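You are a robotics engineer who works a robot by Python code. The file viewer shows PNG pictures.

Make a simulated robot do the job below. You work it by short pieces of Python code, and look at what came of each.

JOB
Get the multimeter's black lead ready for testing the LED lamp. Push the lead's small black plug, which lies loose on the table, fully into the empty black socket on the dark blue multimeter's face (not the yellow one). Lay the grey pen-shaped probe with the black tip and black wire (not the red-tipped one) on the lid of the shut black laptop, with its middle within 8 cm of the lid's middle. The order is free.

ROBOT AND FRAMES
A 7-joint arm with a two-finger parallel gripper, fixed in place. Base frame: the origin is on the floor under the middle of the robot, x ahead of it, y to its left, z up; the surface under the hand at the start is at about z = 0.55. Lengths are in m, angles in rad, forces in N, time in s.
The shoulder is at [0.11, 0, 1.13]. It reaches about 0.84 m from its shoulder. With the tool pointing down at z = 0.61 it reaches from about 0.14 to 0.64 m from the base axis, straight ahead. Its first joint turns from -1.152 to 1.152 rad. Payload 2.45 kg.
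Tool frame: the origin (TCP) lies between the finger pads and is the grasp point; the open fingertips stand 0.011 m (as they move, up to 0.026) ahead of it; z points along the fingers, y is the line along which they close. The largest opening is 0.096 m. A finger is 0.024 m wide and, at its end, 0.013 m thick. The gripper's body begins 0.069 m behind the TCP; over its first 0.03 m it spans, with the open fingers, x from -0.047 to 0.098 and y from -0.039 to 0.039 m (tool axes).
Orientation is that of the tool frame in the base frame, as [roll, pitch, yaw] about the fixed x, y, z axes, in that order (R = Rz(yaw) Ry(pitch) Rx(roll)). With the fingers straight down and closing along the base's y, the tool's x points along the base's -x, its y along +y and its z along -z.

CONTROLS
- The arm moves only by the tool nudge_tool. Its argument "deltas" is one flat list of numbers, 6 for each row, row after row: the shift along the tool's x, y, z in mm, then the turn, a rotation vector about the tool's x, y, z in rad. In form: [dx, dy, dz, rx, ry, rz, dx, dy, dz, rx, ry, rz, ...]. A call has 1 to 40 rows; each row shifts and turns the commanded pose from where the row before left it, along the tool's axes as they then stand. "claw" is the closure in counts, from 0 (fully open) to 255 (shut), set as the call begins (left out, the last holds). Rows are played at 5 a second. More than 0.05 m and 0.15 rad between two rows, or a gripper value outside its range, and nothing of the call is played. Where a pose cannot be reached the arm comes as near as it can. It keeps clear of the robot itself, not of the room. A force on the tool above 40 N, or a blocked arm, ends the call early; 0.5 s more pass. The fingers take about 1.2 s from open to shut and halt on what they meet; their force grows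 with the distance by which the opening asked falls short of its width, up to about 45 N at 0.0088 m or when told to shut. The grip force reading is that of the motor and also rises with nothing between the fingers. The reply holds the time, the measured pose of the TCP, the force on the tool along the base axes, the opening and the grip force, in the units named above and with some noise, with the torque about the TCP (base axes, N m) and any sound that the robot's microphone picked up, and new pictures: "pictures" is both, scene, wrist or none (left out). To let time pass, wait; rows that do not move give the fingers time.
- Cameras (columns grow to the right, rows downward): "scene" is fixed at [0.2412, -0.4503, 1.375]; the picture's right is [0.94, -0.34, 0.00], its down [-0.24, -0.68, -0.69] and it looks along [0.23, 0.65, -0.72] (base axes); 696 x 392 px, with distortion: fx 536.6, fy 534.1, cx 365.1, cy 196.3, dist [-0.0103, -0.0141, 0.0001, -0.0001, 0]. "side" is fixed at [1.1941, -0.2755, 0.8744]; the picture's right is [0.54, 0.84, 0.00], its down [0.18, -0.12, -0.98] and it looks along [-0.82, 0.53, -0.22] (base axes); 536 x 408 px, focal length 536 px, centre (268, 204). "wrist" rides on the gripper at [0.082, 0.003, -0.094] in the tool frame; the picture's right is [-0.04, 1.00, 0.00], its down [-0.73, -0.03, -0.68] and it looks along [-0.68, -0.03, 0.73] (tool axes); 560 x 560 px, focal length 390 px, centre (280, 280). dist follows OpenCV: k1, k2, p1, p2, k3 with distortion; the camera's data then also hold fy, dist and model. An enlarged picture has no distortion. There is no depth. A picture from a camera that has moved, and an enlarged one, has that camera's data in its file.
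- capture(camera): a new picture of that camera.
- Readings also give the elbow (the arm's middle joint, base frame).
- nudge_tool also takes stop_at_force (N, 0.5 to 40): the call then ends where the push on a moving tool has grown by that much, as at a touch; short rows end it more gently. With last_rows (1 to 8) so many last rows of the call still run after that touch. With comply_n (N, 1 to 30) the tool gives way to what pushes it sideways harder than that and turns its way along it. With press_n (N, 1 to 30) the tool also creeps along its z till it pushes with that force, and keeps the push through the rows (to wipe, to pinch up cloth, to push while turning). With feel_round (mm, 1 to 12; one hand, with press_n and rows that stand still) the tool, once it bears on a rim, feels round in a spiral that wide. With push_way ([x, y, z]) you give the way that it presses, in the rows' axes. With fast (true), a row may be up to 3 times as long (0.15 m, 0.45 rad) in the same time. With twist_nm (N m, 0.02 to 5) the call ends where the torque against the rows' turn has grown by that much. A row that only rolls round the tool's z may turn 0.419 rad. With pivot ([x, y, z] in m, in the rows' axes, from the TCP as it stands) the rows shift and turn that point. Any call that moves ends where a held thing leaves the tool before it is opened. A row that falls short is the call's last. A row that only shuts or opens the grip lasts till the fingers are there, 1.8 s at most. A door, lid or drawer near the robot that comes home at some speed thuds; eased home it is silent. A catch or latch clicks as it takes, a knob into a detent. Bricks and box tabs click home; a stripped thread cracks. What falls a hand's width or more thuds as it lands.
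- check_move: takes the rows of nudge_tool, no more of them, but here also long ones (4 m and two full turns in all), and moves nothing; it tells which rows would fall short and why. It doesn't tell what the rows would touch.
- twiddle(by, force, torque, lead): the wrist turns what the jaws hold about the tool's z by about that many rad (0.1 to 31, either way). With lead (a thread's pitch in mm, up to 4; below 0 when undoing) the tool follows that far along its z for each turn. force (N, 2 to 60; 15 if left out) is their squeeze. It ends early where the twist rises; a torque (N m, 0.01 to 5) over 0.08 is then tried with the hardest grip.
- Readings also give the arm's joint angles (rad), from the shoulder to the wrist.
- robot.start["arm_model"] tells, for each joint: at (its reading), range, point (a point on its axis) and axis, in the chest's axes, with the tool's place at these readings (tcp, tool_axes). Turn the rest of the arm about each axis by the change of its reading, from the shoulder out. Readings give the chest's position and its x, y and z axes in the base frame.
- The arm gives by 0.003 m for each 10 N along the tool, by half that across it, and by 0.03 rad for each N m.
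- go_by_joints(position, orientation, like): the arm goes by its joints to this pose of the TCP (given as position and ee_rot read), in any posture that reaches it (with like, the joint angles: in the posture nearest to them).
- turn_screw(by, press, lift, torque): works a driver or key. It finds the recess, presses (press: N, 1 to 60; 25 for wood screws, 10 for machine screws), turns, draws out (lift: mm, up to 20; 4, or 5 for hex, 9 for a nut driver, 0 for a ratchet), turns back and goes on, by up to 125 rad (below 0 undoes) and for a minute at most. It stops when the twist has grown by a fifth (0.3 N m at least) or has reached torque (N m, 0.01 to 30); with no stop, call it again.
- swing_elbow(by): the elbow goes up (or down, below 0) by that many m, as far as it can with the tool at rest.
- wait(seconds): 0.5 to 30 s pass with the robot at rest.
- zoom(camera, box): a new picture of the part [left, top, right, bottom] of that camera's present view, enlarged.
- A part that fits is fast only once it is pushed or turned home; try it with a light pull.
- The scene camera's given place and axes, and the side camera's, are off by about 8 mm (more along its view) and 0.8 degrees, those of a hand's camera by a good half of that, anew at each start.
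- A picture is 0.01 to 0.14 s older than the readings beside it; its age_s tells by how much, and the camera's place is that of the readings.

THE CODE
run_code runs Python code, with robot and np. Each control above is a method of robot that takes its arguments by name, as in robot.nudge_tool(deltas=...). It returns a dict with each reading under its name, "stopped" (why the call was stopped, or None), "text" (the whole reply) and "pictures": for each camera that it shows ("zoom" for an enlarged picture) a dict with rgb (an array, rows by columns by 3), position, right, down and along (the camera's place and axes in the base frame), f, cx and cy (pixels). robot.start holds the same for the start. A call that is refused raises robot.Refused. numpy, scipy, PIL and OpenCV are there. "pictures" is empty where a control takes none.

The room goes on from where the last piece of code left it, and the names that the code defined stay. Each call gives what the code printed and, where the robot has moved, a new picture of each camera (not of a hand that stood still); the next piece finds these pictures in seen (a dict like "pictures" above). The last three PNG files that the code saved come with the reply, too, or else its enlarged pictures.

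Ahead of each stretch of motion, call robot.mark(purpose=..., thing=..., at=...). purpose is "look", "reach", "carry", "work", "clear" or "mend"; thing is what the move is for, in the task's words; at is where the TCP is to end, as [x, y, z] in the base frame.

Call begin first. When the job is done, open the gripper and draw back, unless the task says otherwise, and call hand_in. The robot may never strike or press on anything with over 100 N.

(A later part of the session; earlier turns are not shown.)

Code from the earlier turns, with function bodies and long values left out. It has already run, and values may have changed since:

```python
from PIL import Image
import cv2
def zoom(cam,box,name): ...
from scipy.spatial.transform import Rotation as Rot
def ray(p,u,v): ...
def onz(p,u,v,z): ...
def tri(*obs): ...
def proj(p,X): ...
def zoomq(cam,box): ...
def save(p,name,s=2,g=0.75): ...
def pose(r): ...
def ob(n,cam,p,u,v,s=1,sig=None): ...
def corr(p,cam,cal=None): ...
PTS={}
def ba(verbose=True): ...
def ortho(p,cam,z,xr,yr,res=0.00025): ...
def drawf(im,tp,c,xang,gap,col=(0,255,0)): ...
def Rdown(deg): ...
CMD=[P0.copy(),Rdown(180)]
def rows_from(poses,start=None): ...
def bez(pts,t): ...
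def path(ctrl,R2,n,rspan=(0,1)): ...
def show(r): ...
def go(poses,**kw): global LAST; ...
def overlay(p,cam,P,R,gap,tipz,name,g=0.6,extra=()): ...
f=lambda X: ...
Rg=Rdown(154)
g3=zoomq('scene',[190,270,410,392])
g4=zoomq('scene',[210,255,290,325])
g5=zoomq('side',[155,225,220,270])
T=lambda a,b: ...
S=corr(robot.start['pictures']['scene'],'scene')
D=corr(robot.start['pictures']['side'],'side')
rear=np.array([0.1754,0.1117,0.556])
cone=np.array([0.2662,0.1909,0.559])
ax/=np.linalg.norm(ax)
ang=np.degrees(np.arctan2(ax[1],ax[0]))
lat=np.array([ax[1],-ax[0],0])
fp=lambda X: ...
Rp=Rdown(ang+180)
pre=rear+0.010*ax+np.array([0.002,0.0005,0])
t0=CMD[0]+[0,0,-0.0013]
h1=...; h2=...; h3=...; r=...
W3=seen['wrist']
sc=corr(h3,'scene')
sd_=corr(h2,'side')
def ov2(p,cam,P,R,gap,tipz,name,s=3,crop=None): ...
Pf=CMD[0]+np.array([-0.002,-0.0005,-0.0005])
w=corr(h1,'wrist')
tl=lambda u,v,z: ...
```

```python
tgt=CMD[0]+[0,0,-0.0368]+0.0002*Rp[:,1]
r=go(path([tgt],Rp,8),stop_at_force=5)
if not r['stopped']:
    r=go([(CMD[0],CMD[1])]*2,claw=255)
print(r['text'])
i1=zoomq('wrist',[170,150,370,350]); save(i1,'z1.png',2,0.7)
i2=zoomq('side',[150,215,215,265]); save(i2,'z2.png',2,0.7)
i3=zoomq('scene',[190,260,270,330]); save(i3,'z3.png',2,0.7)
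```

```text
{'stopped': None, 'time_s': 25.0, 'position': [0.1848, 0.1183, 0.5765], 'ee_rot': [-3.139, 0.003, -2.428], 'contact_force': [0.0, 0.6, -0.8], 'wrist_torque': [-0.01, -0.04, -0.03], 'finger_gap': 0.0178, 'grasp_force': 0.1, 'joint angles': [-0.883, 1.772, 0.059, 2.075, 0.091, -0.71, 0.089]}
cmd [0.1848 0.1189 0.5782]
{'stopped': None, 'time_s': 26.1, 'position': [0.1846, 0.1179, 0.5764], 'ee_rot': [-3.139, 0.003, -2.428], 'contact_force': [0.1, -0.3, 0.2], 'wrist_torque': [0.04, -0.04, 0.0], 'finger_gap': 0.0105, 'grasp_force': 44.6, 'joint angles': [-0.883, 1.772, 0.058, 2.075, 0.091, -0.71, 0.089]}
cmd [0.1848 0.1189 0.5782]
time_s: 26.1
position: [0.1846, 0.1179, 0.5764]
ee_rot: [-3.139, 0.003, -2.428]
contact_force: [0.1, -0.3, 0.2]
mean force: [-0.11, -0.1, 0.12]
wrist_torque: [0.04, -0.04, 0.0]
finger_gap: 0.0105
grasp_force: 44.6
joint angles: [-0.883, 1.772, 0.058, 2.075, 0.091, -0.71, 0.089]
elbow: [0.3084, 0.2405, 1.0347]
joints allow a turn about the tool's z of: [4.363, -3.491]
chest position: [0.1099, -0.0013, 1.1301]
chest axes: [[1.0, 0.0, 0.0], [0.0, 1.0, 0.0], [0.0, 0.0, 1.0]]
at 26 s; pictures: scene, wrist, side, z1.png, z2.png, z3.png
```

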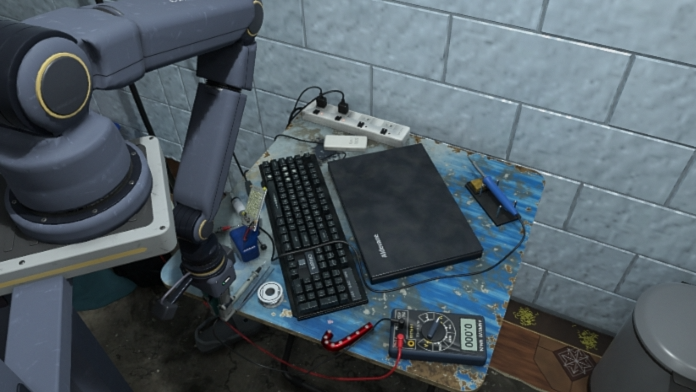

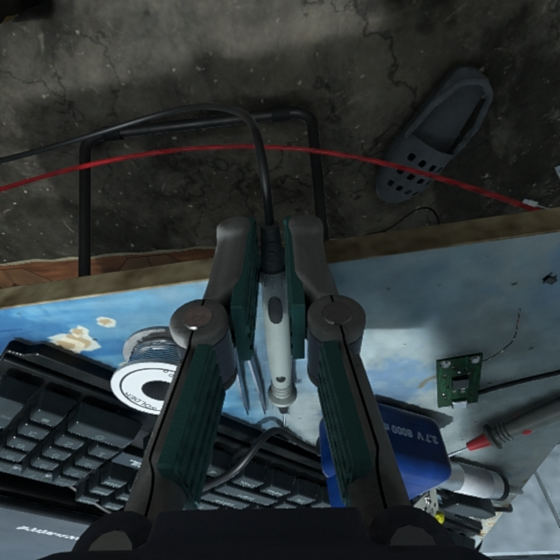

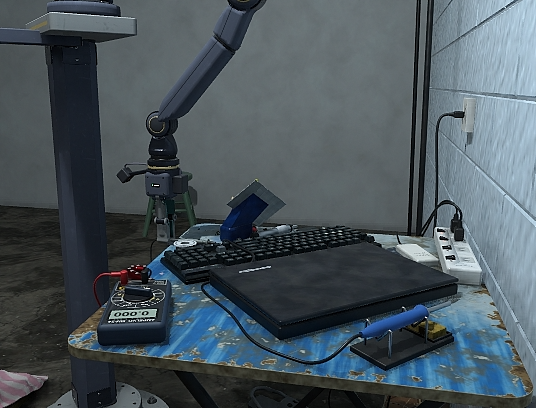

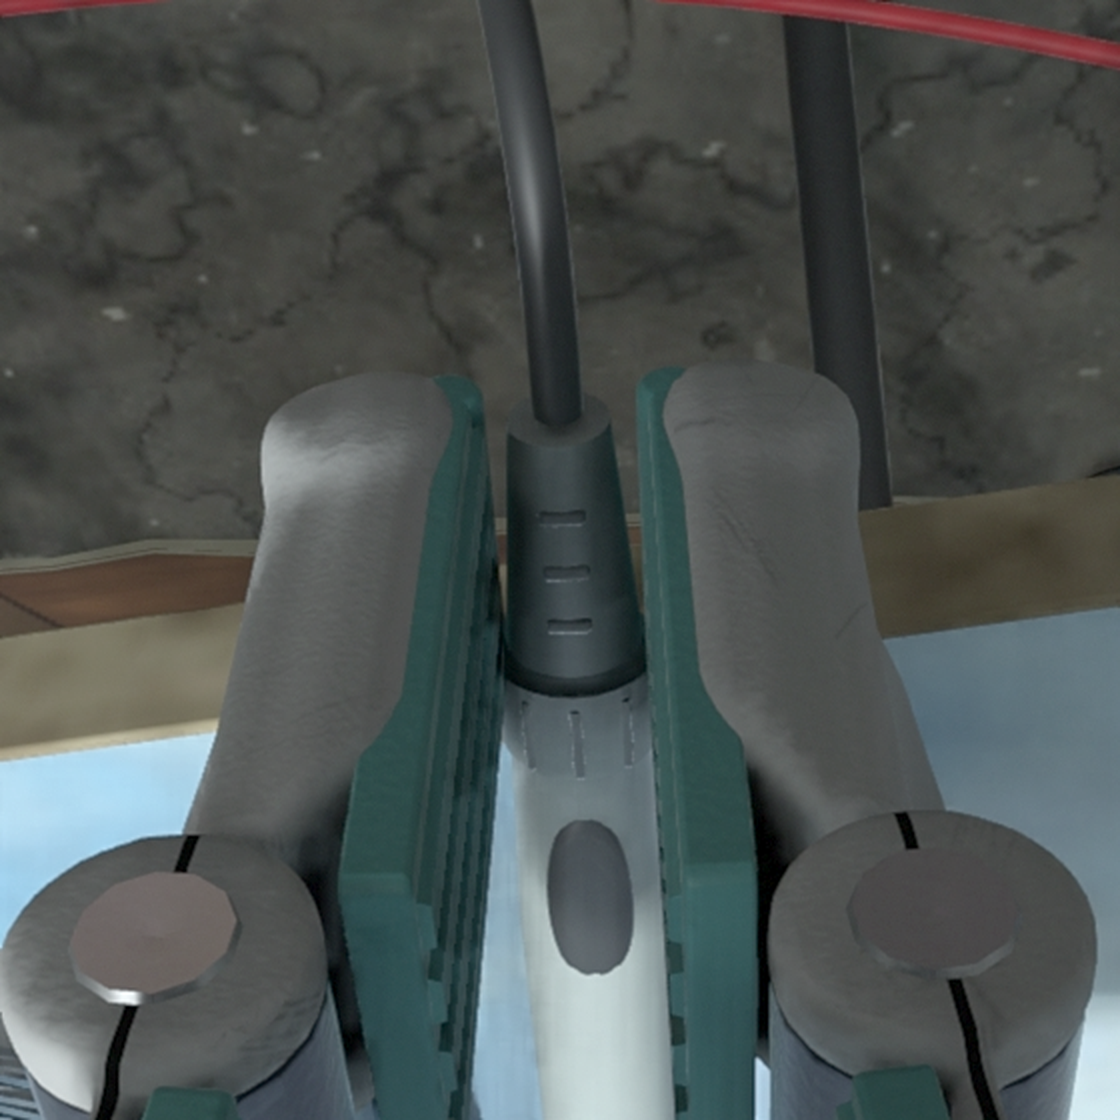

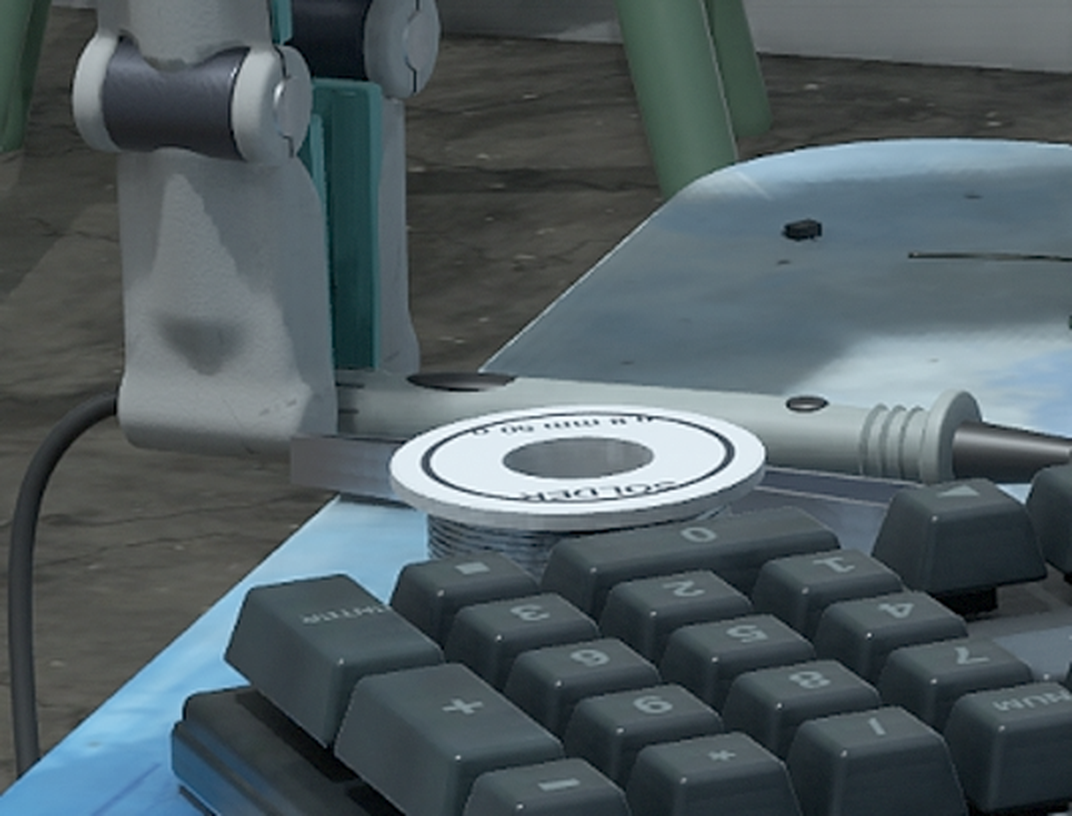

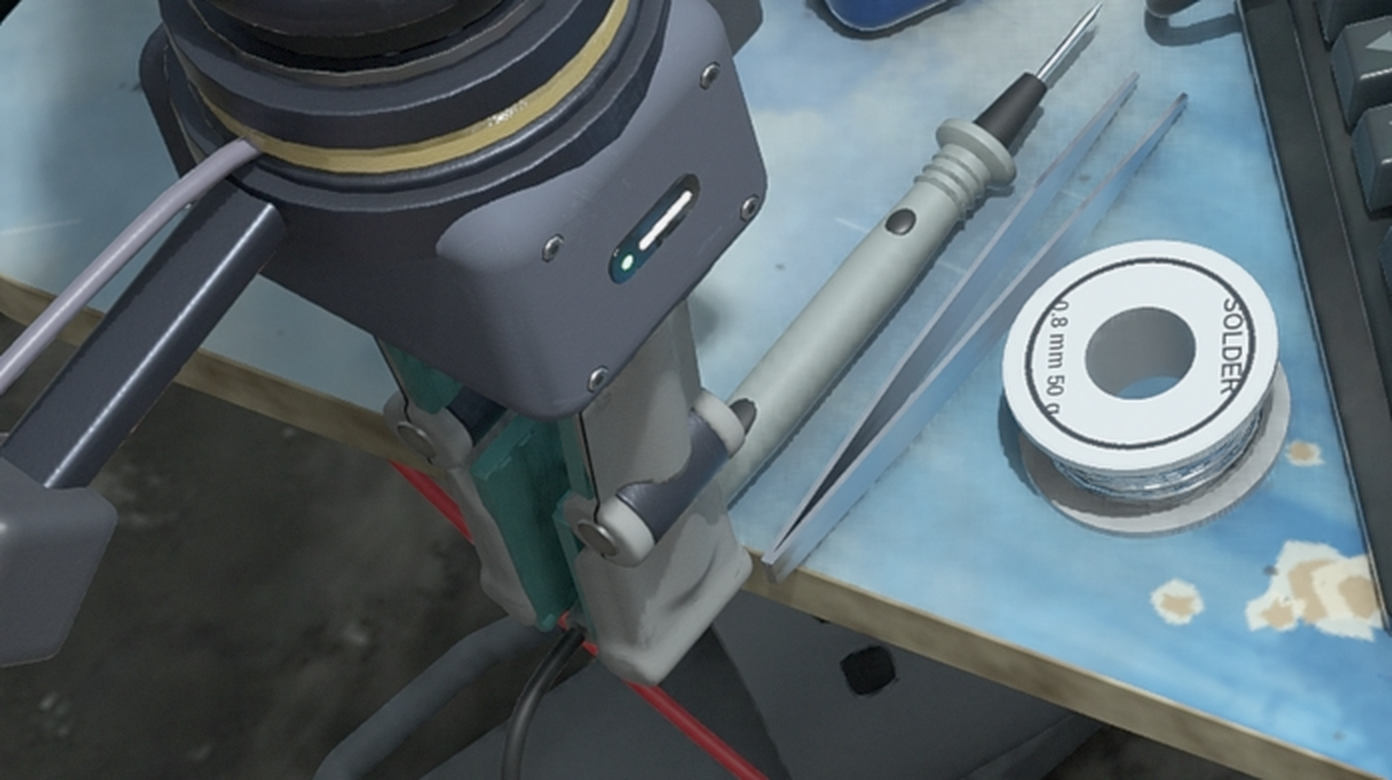

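```python
gs=corr(g3,'scene');ww=corr(W3,'wrist')
spts=np.array([(185,298),(158,335),(147,385),(165,435),(230,490),(320,550),(420,600),(540,637),(640,657),(735,660),(790,610),(860,575),(940,535),(985,508)])/2
tt=np.linspace(0,len(spts)-1,600);sp=np.c_[np.interp(tt,range(len(spts)),spts[:,0]),np.interp(tt,range(len(spts)),spts[:,1])]
for u,v in [(272,170),(267,110),(255,88),(230,82),(190,88),(150,98),(100,115),(50,129),(1,138)]:
    res=[tri((gs,*q),(ww,u,v)) for q in sp]
    e=np.array([x[1][0] for x in res]);i=int(np.argmin(e));print((u,v),res[i],sp[i]*2)
CMDp=CMD[0].copy()
lid=(PTS['L1']+PTS['L2']+PTS['L3']+PTS['L4'])/4;print('lid',lid)
robot.mark(purpose='carry',thing='grey probe with the black tip',at=[0.515,0.195,0.604])
r=go(path([CMD[0]+[0,0,0.035]],Rp,5))
i1=zoomq('wrist',[130,150,430,450]); save(i1,'z1.png',2,0.7)
i2=zoomq('side',[130,200,230,275]); save(i2,'z2.png',2,0.7)
i3=zoomq('scene',[190,270,410,392]); save(i3,'z3.png',2,0.55)
```

```text
(272, 170) (array([0.1745, 0.1091, 0.5597]), [0.0001, 0.0001]) [183.2421 300.409 ]
(267, 110) (array([0.1604, 0.0957, 0.5478]), [0.0, 0.0]) [148.2304 379.4073]
(255, 88) (array([0.1602, 0.0891, 0.5349]), [0.0, 0.0]) [161.0033 423.8982]
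(230, 82) (array([0.1617, 0.079 , 0.5449]), [0.0, 0.0]) [164.9098 434.7496]
(190, 88) (array([0.1637, 0.0678, 0.5707]), [0.0, 0.0]) [159.0501 418.4725]
(150, 98) (array([0.1652, 0.0602, 0.5919]), [0.0, 0.0]) [152.409 400.025]
(100, 115) (array([0.262 , 0.0308, 0.4401]), [0.0, 0.0]) [610.4508 651.0902]
(50, 129) (array([0.1696, 0.0482, 0.624 ]), [0.0, 0.0]) [150.6177 368.5559]
(1, 138) (array([0.171 , 0.0436, 0.633 ]), [0.0, 0.0]) [151.8114 363.1302]
lid [0.569  0.2439 0.5757]
{'stopped': None, 'time_s': 27.6, 'position': [0.1851, 0.1182, 0.6139], 'ee_rot': [-3.139, 0.003, -2.428], 'contact_force': [0.4, 0.7, -0.6], 'wrist_torque': [0.0, 0.0, -0.01], 'finger_gap': 0.0105, 'grasp_force': 45.2, 'joint angles': [-0.892, 1.677, 0.056, 2.201, 0.086, -0.742, 0.11]}
cmd [0.1848 0.1189 0.6132]
at 28 s; pictures: scene, wrist, side, z1.png, z2.png, z3.png
```

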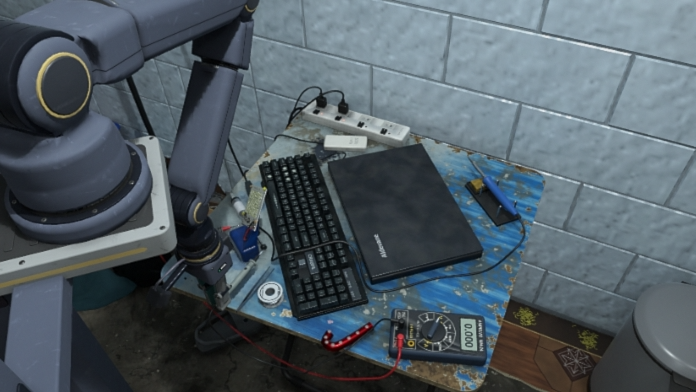

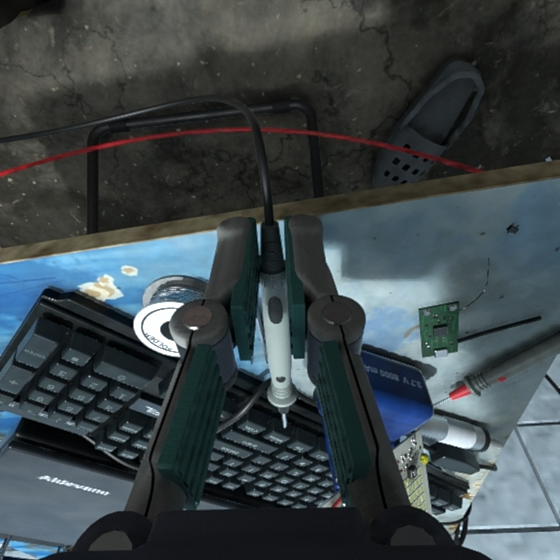

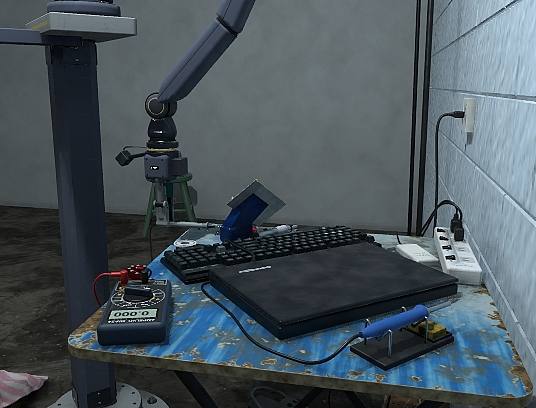

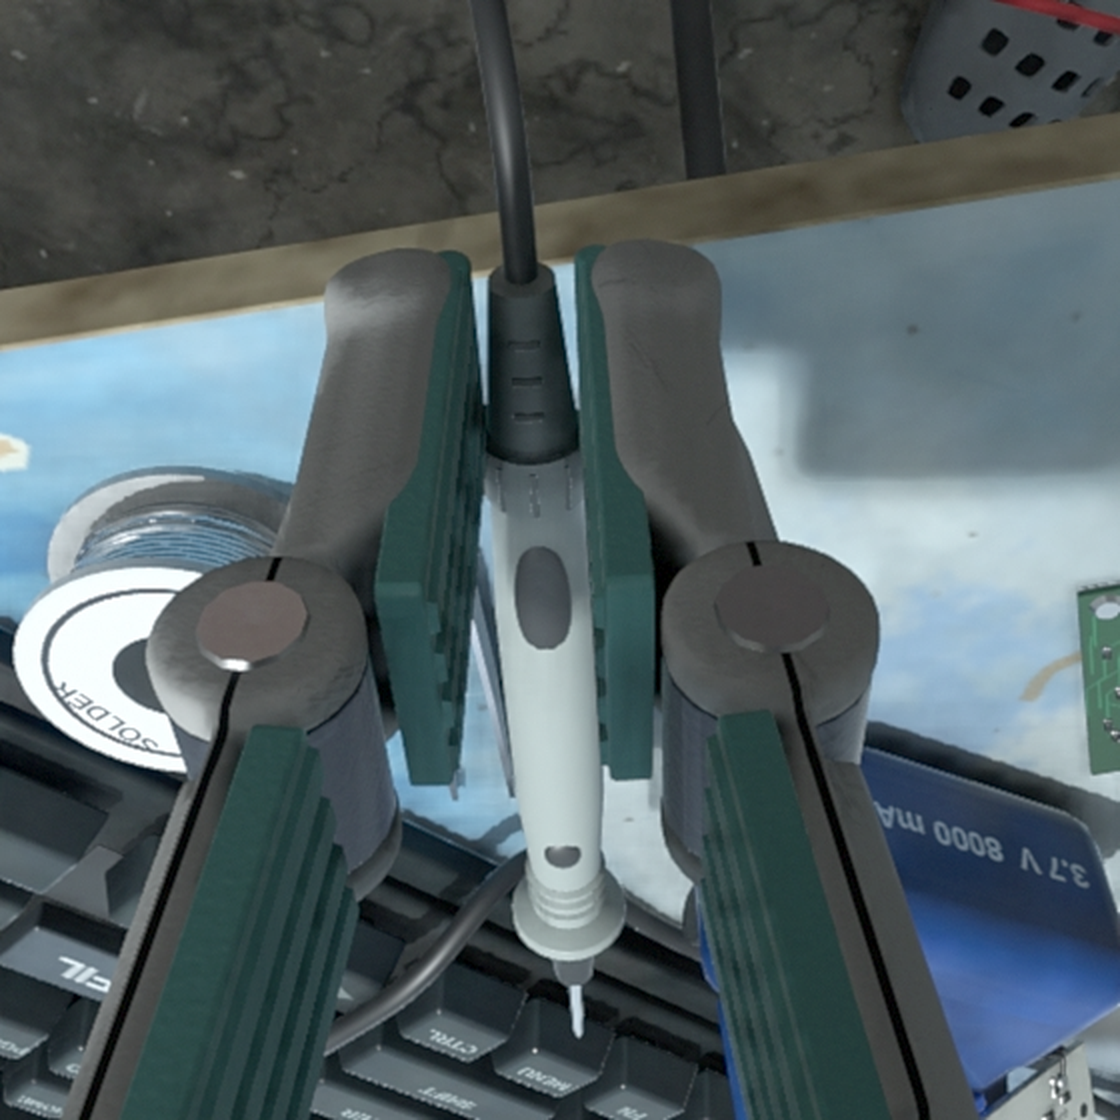

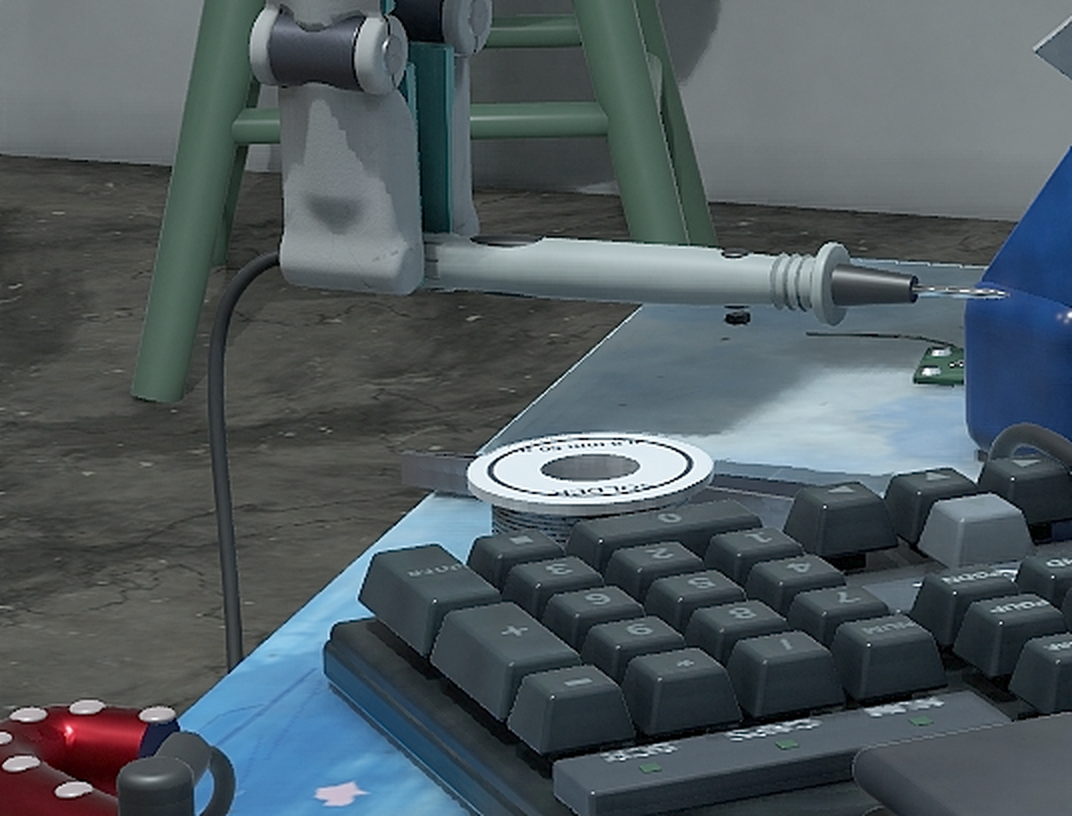

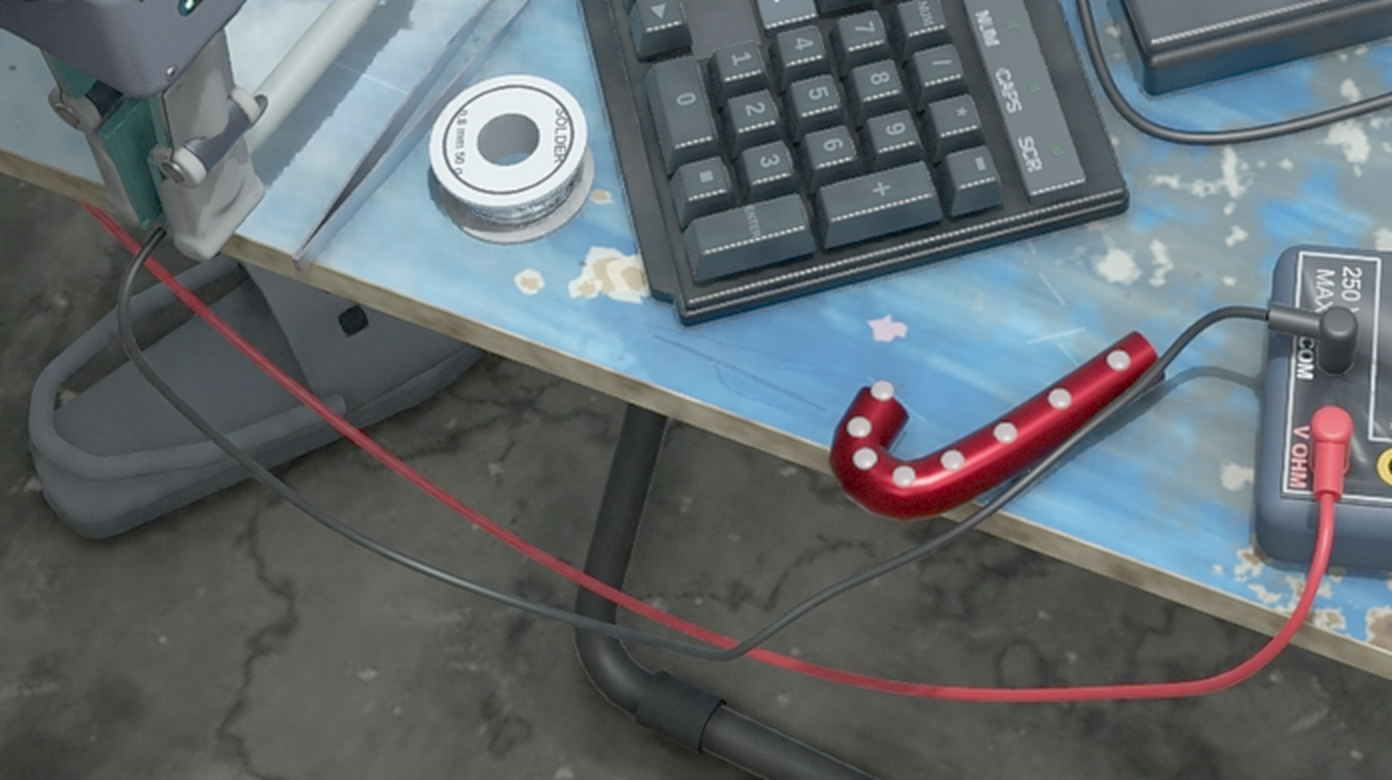

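```python
Rq=Rdown(233)
top=np.array([0.345,0.025,0.865])
pp=path([np.array([0.25,0.05,0.66]),np.array([0.32,0.0,0.72]),top],Rq,16,(0.25,1))
def dplate(X):
    lo=np.array([-0.05,-0.09,0.95]);hi=np.array([0.195,0.085,1.0]);return np.linalg.norm(np.maximum(0,np.maximum(lo-X,X-hi)))
for p_,R_ in pp:
    print(p_,'cam',round(min(dplate(p_+R_@np.array([0.115,y,z])) for y in(-.025,.025) for z in(-.08,-.15)),3),'wrist',round(dplate(p_+[0,0,0.217]),3),'tip',p_-R_[:,0]*0.13)
ck=robot.check_move(deltas=rows_from(pp))['text'];print(ck)
if 'every row' in ck:
    r=go(pp)
    j1=zoomq('scene',[230,230,450,392]); save(j1,'z1.png',2,0.55)
    j2=zoomq('side',[40,60,260,320]); save(j2,'z2.png',3,0.6)
```

```text
[0.1868 0.1168 0.6146] cam 0.185 wrist 0.123 tip [0.2848 0.2023 0.6146]
[0.1927 0.1107 0.6189] cam 0.181 wrist 0.117 tip [0.2907 0.1962 0.6189]
[0.2023 0.101  0.6261] cam 0.174 wrist 0.108 tip [0.3003 0.1864 0.6261]
[0.2154 0.0883 0.6363] cam 0.164 wrist 0.099 tip [0.3134 0.1738 0.6363]
[0.2313 0.0738 0.6497] cam 0.15 wrist 0.091 tip [0.3293 0.1593 0.6497]
[0.2493 0.0588 0.6666] cam 0.133 wrist 0.086 tip [0.3459 0.1458 0.6666]
[0.2682 0.0446 0.6873] cam 0.113 wrist 0.086 tip [0.3624 0.1341 0.6873]
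[0.2865 0.0328 0.7115] cam 0.088 wrist 0.094 tip [0.3784 0.1248 0.7115]
[0.303  0.0245 0.7384] cam 0.063 wrist 0.108 tip [0.3923 0.1189 0.7384]
[0.3166 0.0199 0.7663] cam 0.043 wrist 0.122 tip [0.4034 0.1166 0.7663]
[0.327  0.0185 0.7933] cam 0.039 wrist 0.132 tip [0.4115 0.1173 0.7933]
[0.3345 0.0192 0.8175] cam 0.047 wrist 0.144 tip [0.4168 0.1198 0.8175]
[0.3395 0.021  0.8376] cam 0.054 wrist 0.155 tip [0.4202 0.123  0.8376]
[0.3427 0.023  0.8526] cam 0.058 wrist 0.163 tip [0.422  0.126  0.8526]
[0.3445 0.0245 0.8619] cam 0.061 wrist 0.169 tip [0.423  0.1281 0.8619]
[0.345 0.025 0.865] cam 0.061 wrist 0.171 tip [0.4232 0.1288 0.865 ]
every row is in reach
{'stopped': None, 'time_s': 31.3, 'position': [0.3461, 0.0246, 0.865], 'ee_rot': [-3.14, -0.001, -2.218], 'contact_force': [0.0, 0.2, -0.4], 'wrist_torque': [0.01, -0.02, 0.0], 'finger_gap': 0.0105, 'grasp_force': 45.4, 'joint angles': [-0.084, 0.609, 0.019, 2.524, -0.953, 0.016, 0.129]}
cmd [0.345 0.025 0.865]
at 31 s; pictures: scene, wrist, side, z1.png, z2.png
```

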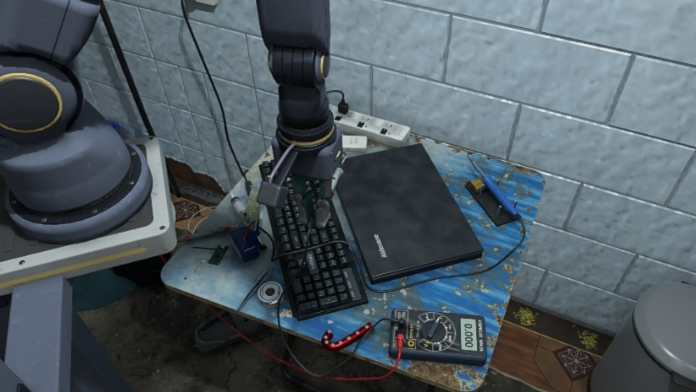

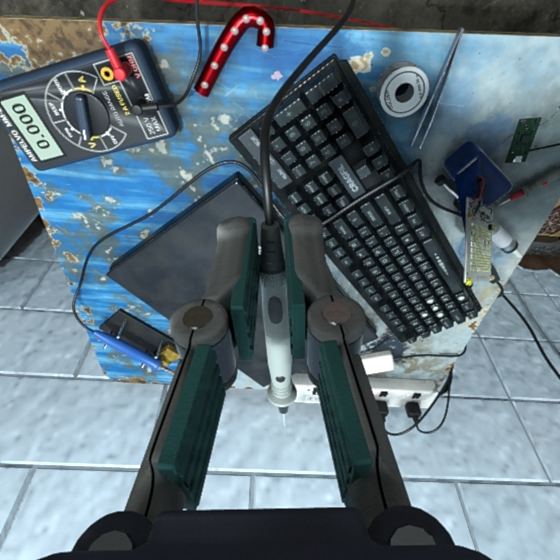

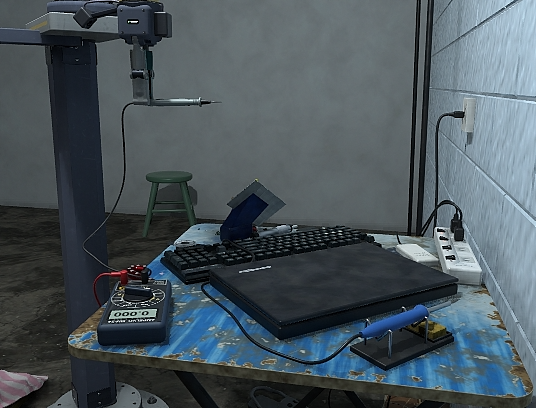

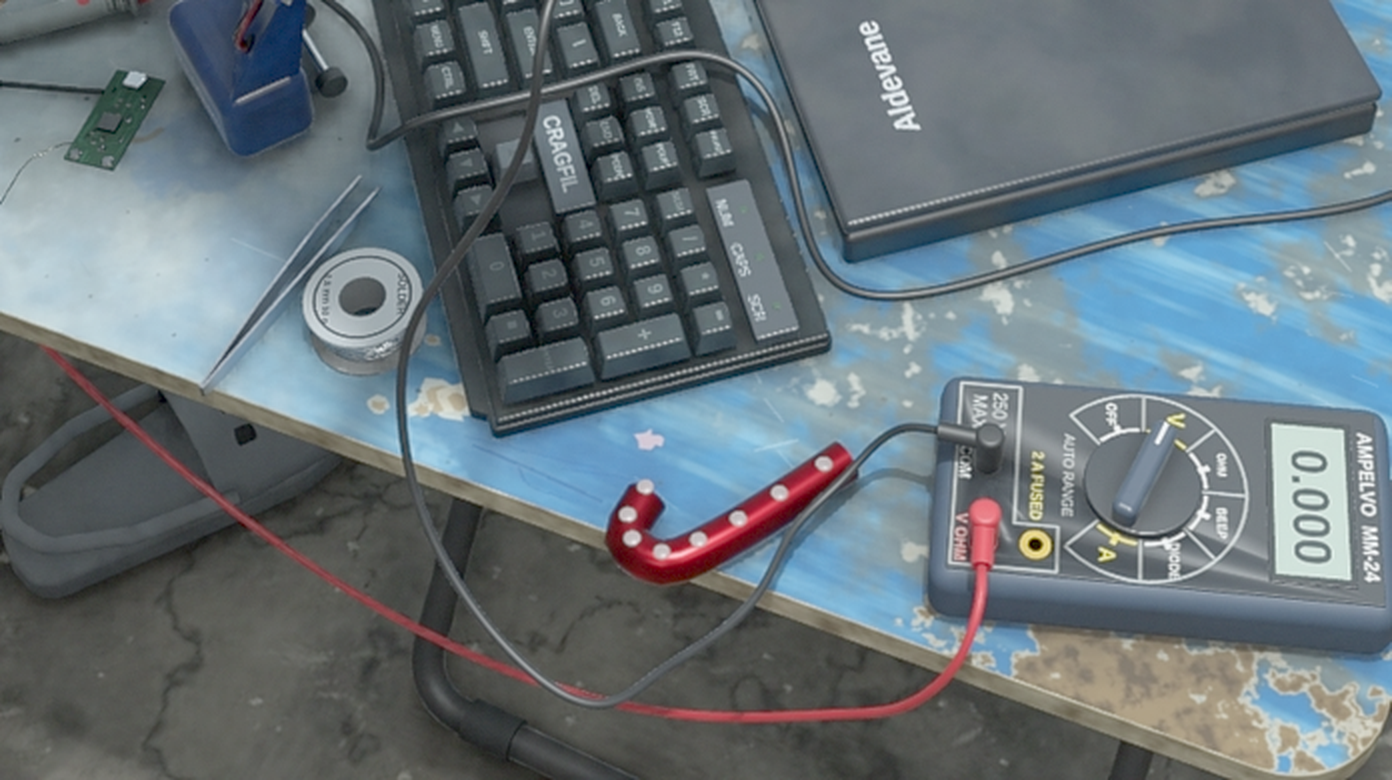

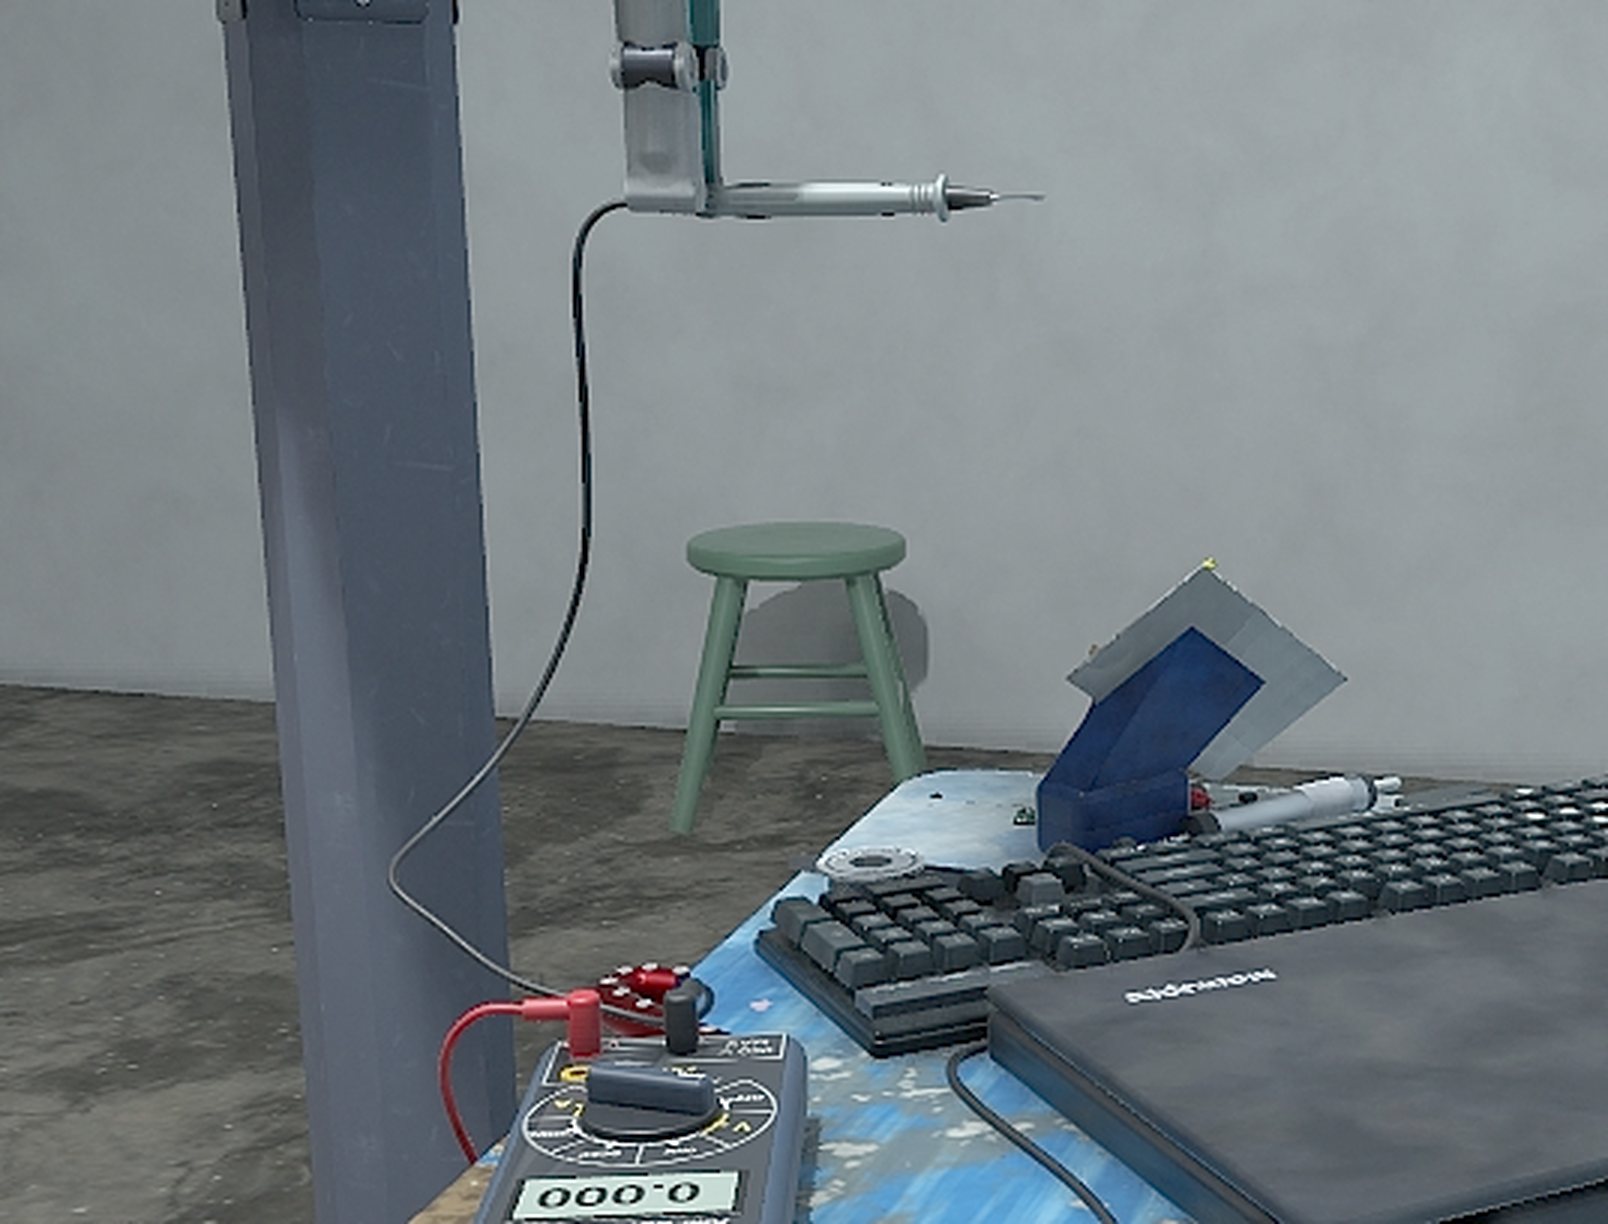

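```python
Rf=Rdown(230)
end=lid+Rf[:,0]*0.066;end[2]=0.622;print(end)
pp=path([np.array([0.47,0.14,0.87]),end+[0,0,0.17],end],Rf,20,(0,0.8))
ck=robot.check_move(deltas=rows_from(pp))['text'];print(ck)
robot.mark(purpose='carry',thing='grey probe with the black tip',at=[float(end[0]),float(end[1]),0.605])
if 'every row' in ck:
    r=go(pp);print(r['text'])
    k1=zoomq('scene',[270,190,490,380]); save(k1,'z1.png',2,0.55)
    k2=zoomq('side',[80,200,380,340]); save(k2,'z2.png',3,0.6)
    k3=zoomq('side',[255,235,385,305]); save(k3,'z3.png',3,0.6)
```

```text
[0.5266 0.1933 0.622 ]
every row is in reach
{'stopped': None, 'time_s': 35.8, 'position': [0.5266, 0.1928, 0.6211], 'ee_rot': [3.14, 0.006, -2.266], 'contact_force': [0.2, -0.5, 0.2], 'wrist_torque': [-0.02, 0.01, 0.03], 'finger_gap': 0.0105, 'grasp_force': 45.3, 'joint angles': [-0.241, 1.593, 0.3, 1.199, -0.733, 0.45, 0.038]}
cmd [0.5266 0.1933 0.622 ]
time_s: 35.8
position: [0.5266, 0.1928, 0.6211]
ee_rot: [3.14, 0.006, -2.266]
contact_force: [0.2, -0.5, 0.2]
wrist_torque: [-0.02, 0.01, 0.03]
finger_gap: 0.0105
grasp_force: 45.3
joint angles: [-0.241, 1.593, 0.3, 1.199, -0.733, 0.45, 0.038]
elbow: [0.4199, 0.0831, 1.097]
joints allow a turn about the tool's z of: [4.014, -3.316]
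chest position: [0.1099, -0.0013, 1.1301]
chest axes: [[1.0, 0.0, 0.0], [0.0, 1.0, 0.0], [0.0, 0.0, 1.0]]
at 36 s; pictures: scene, wrist, side, z1.png, z2.png, z3.png
```

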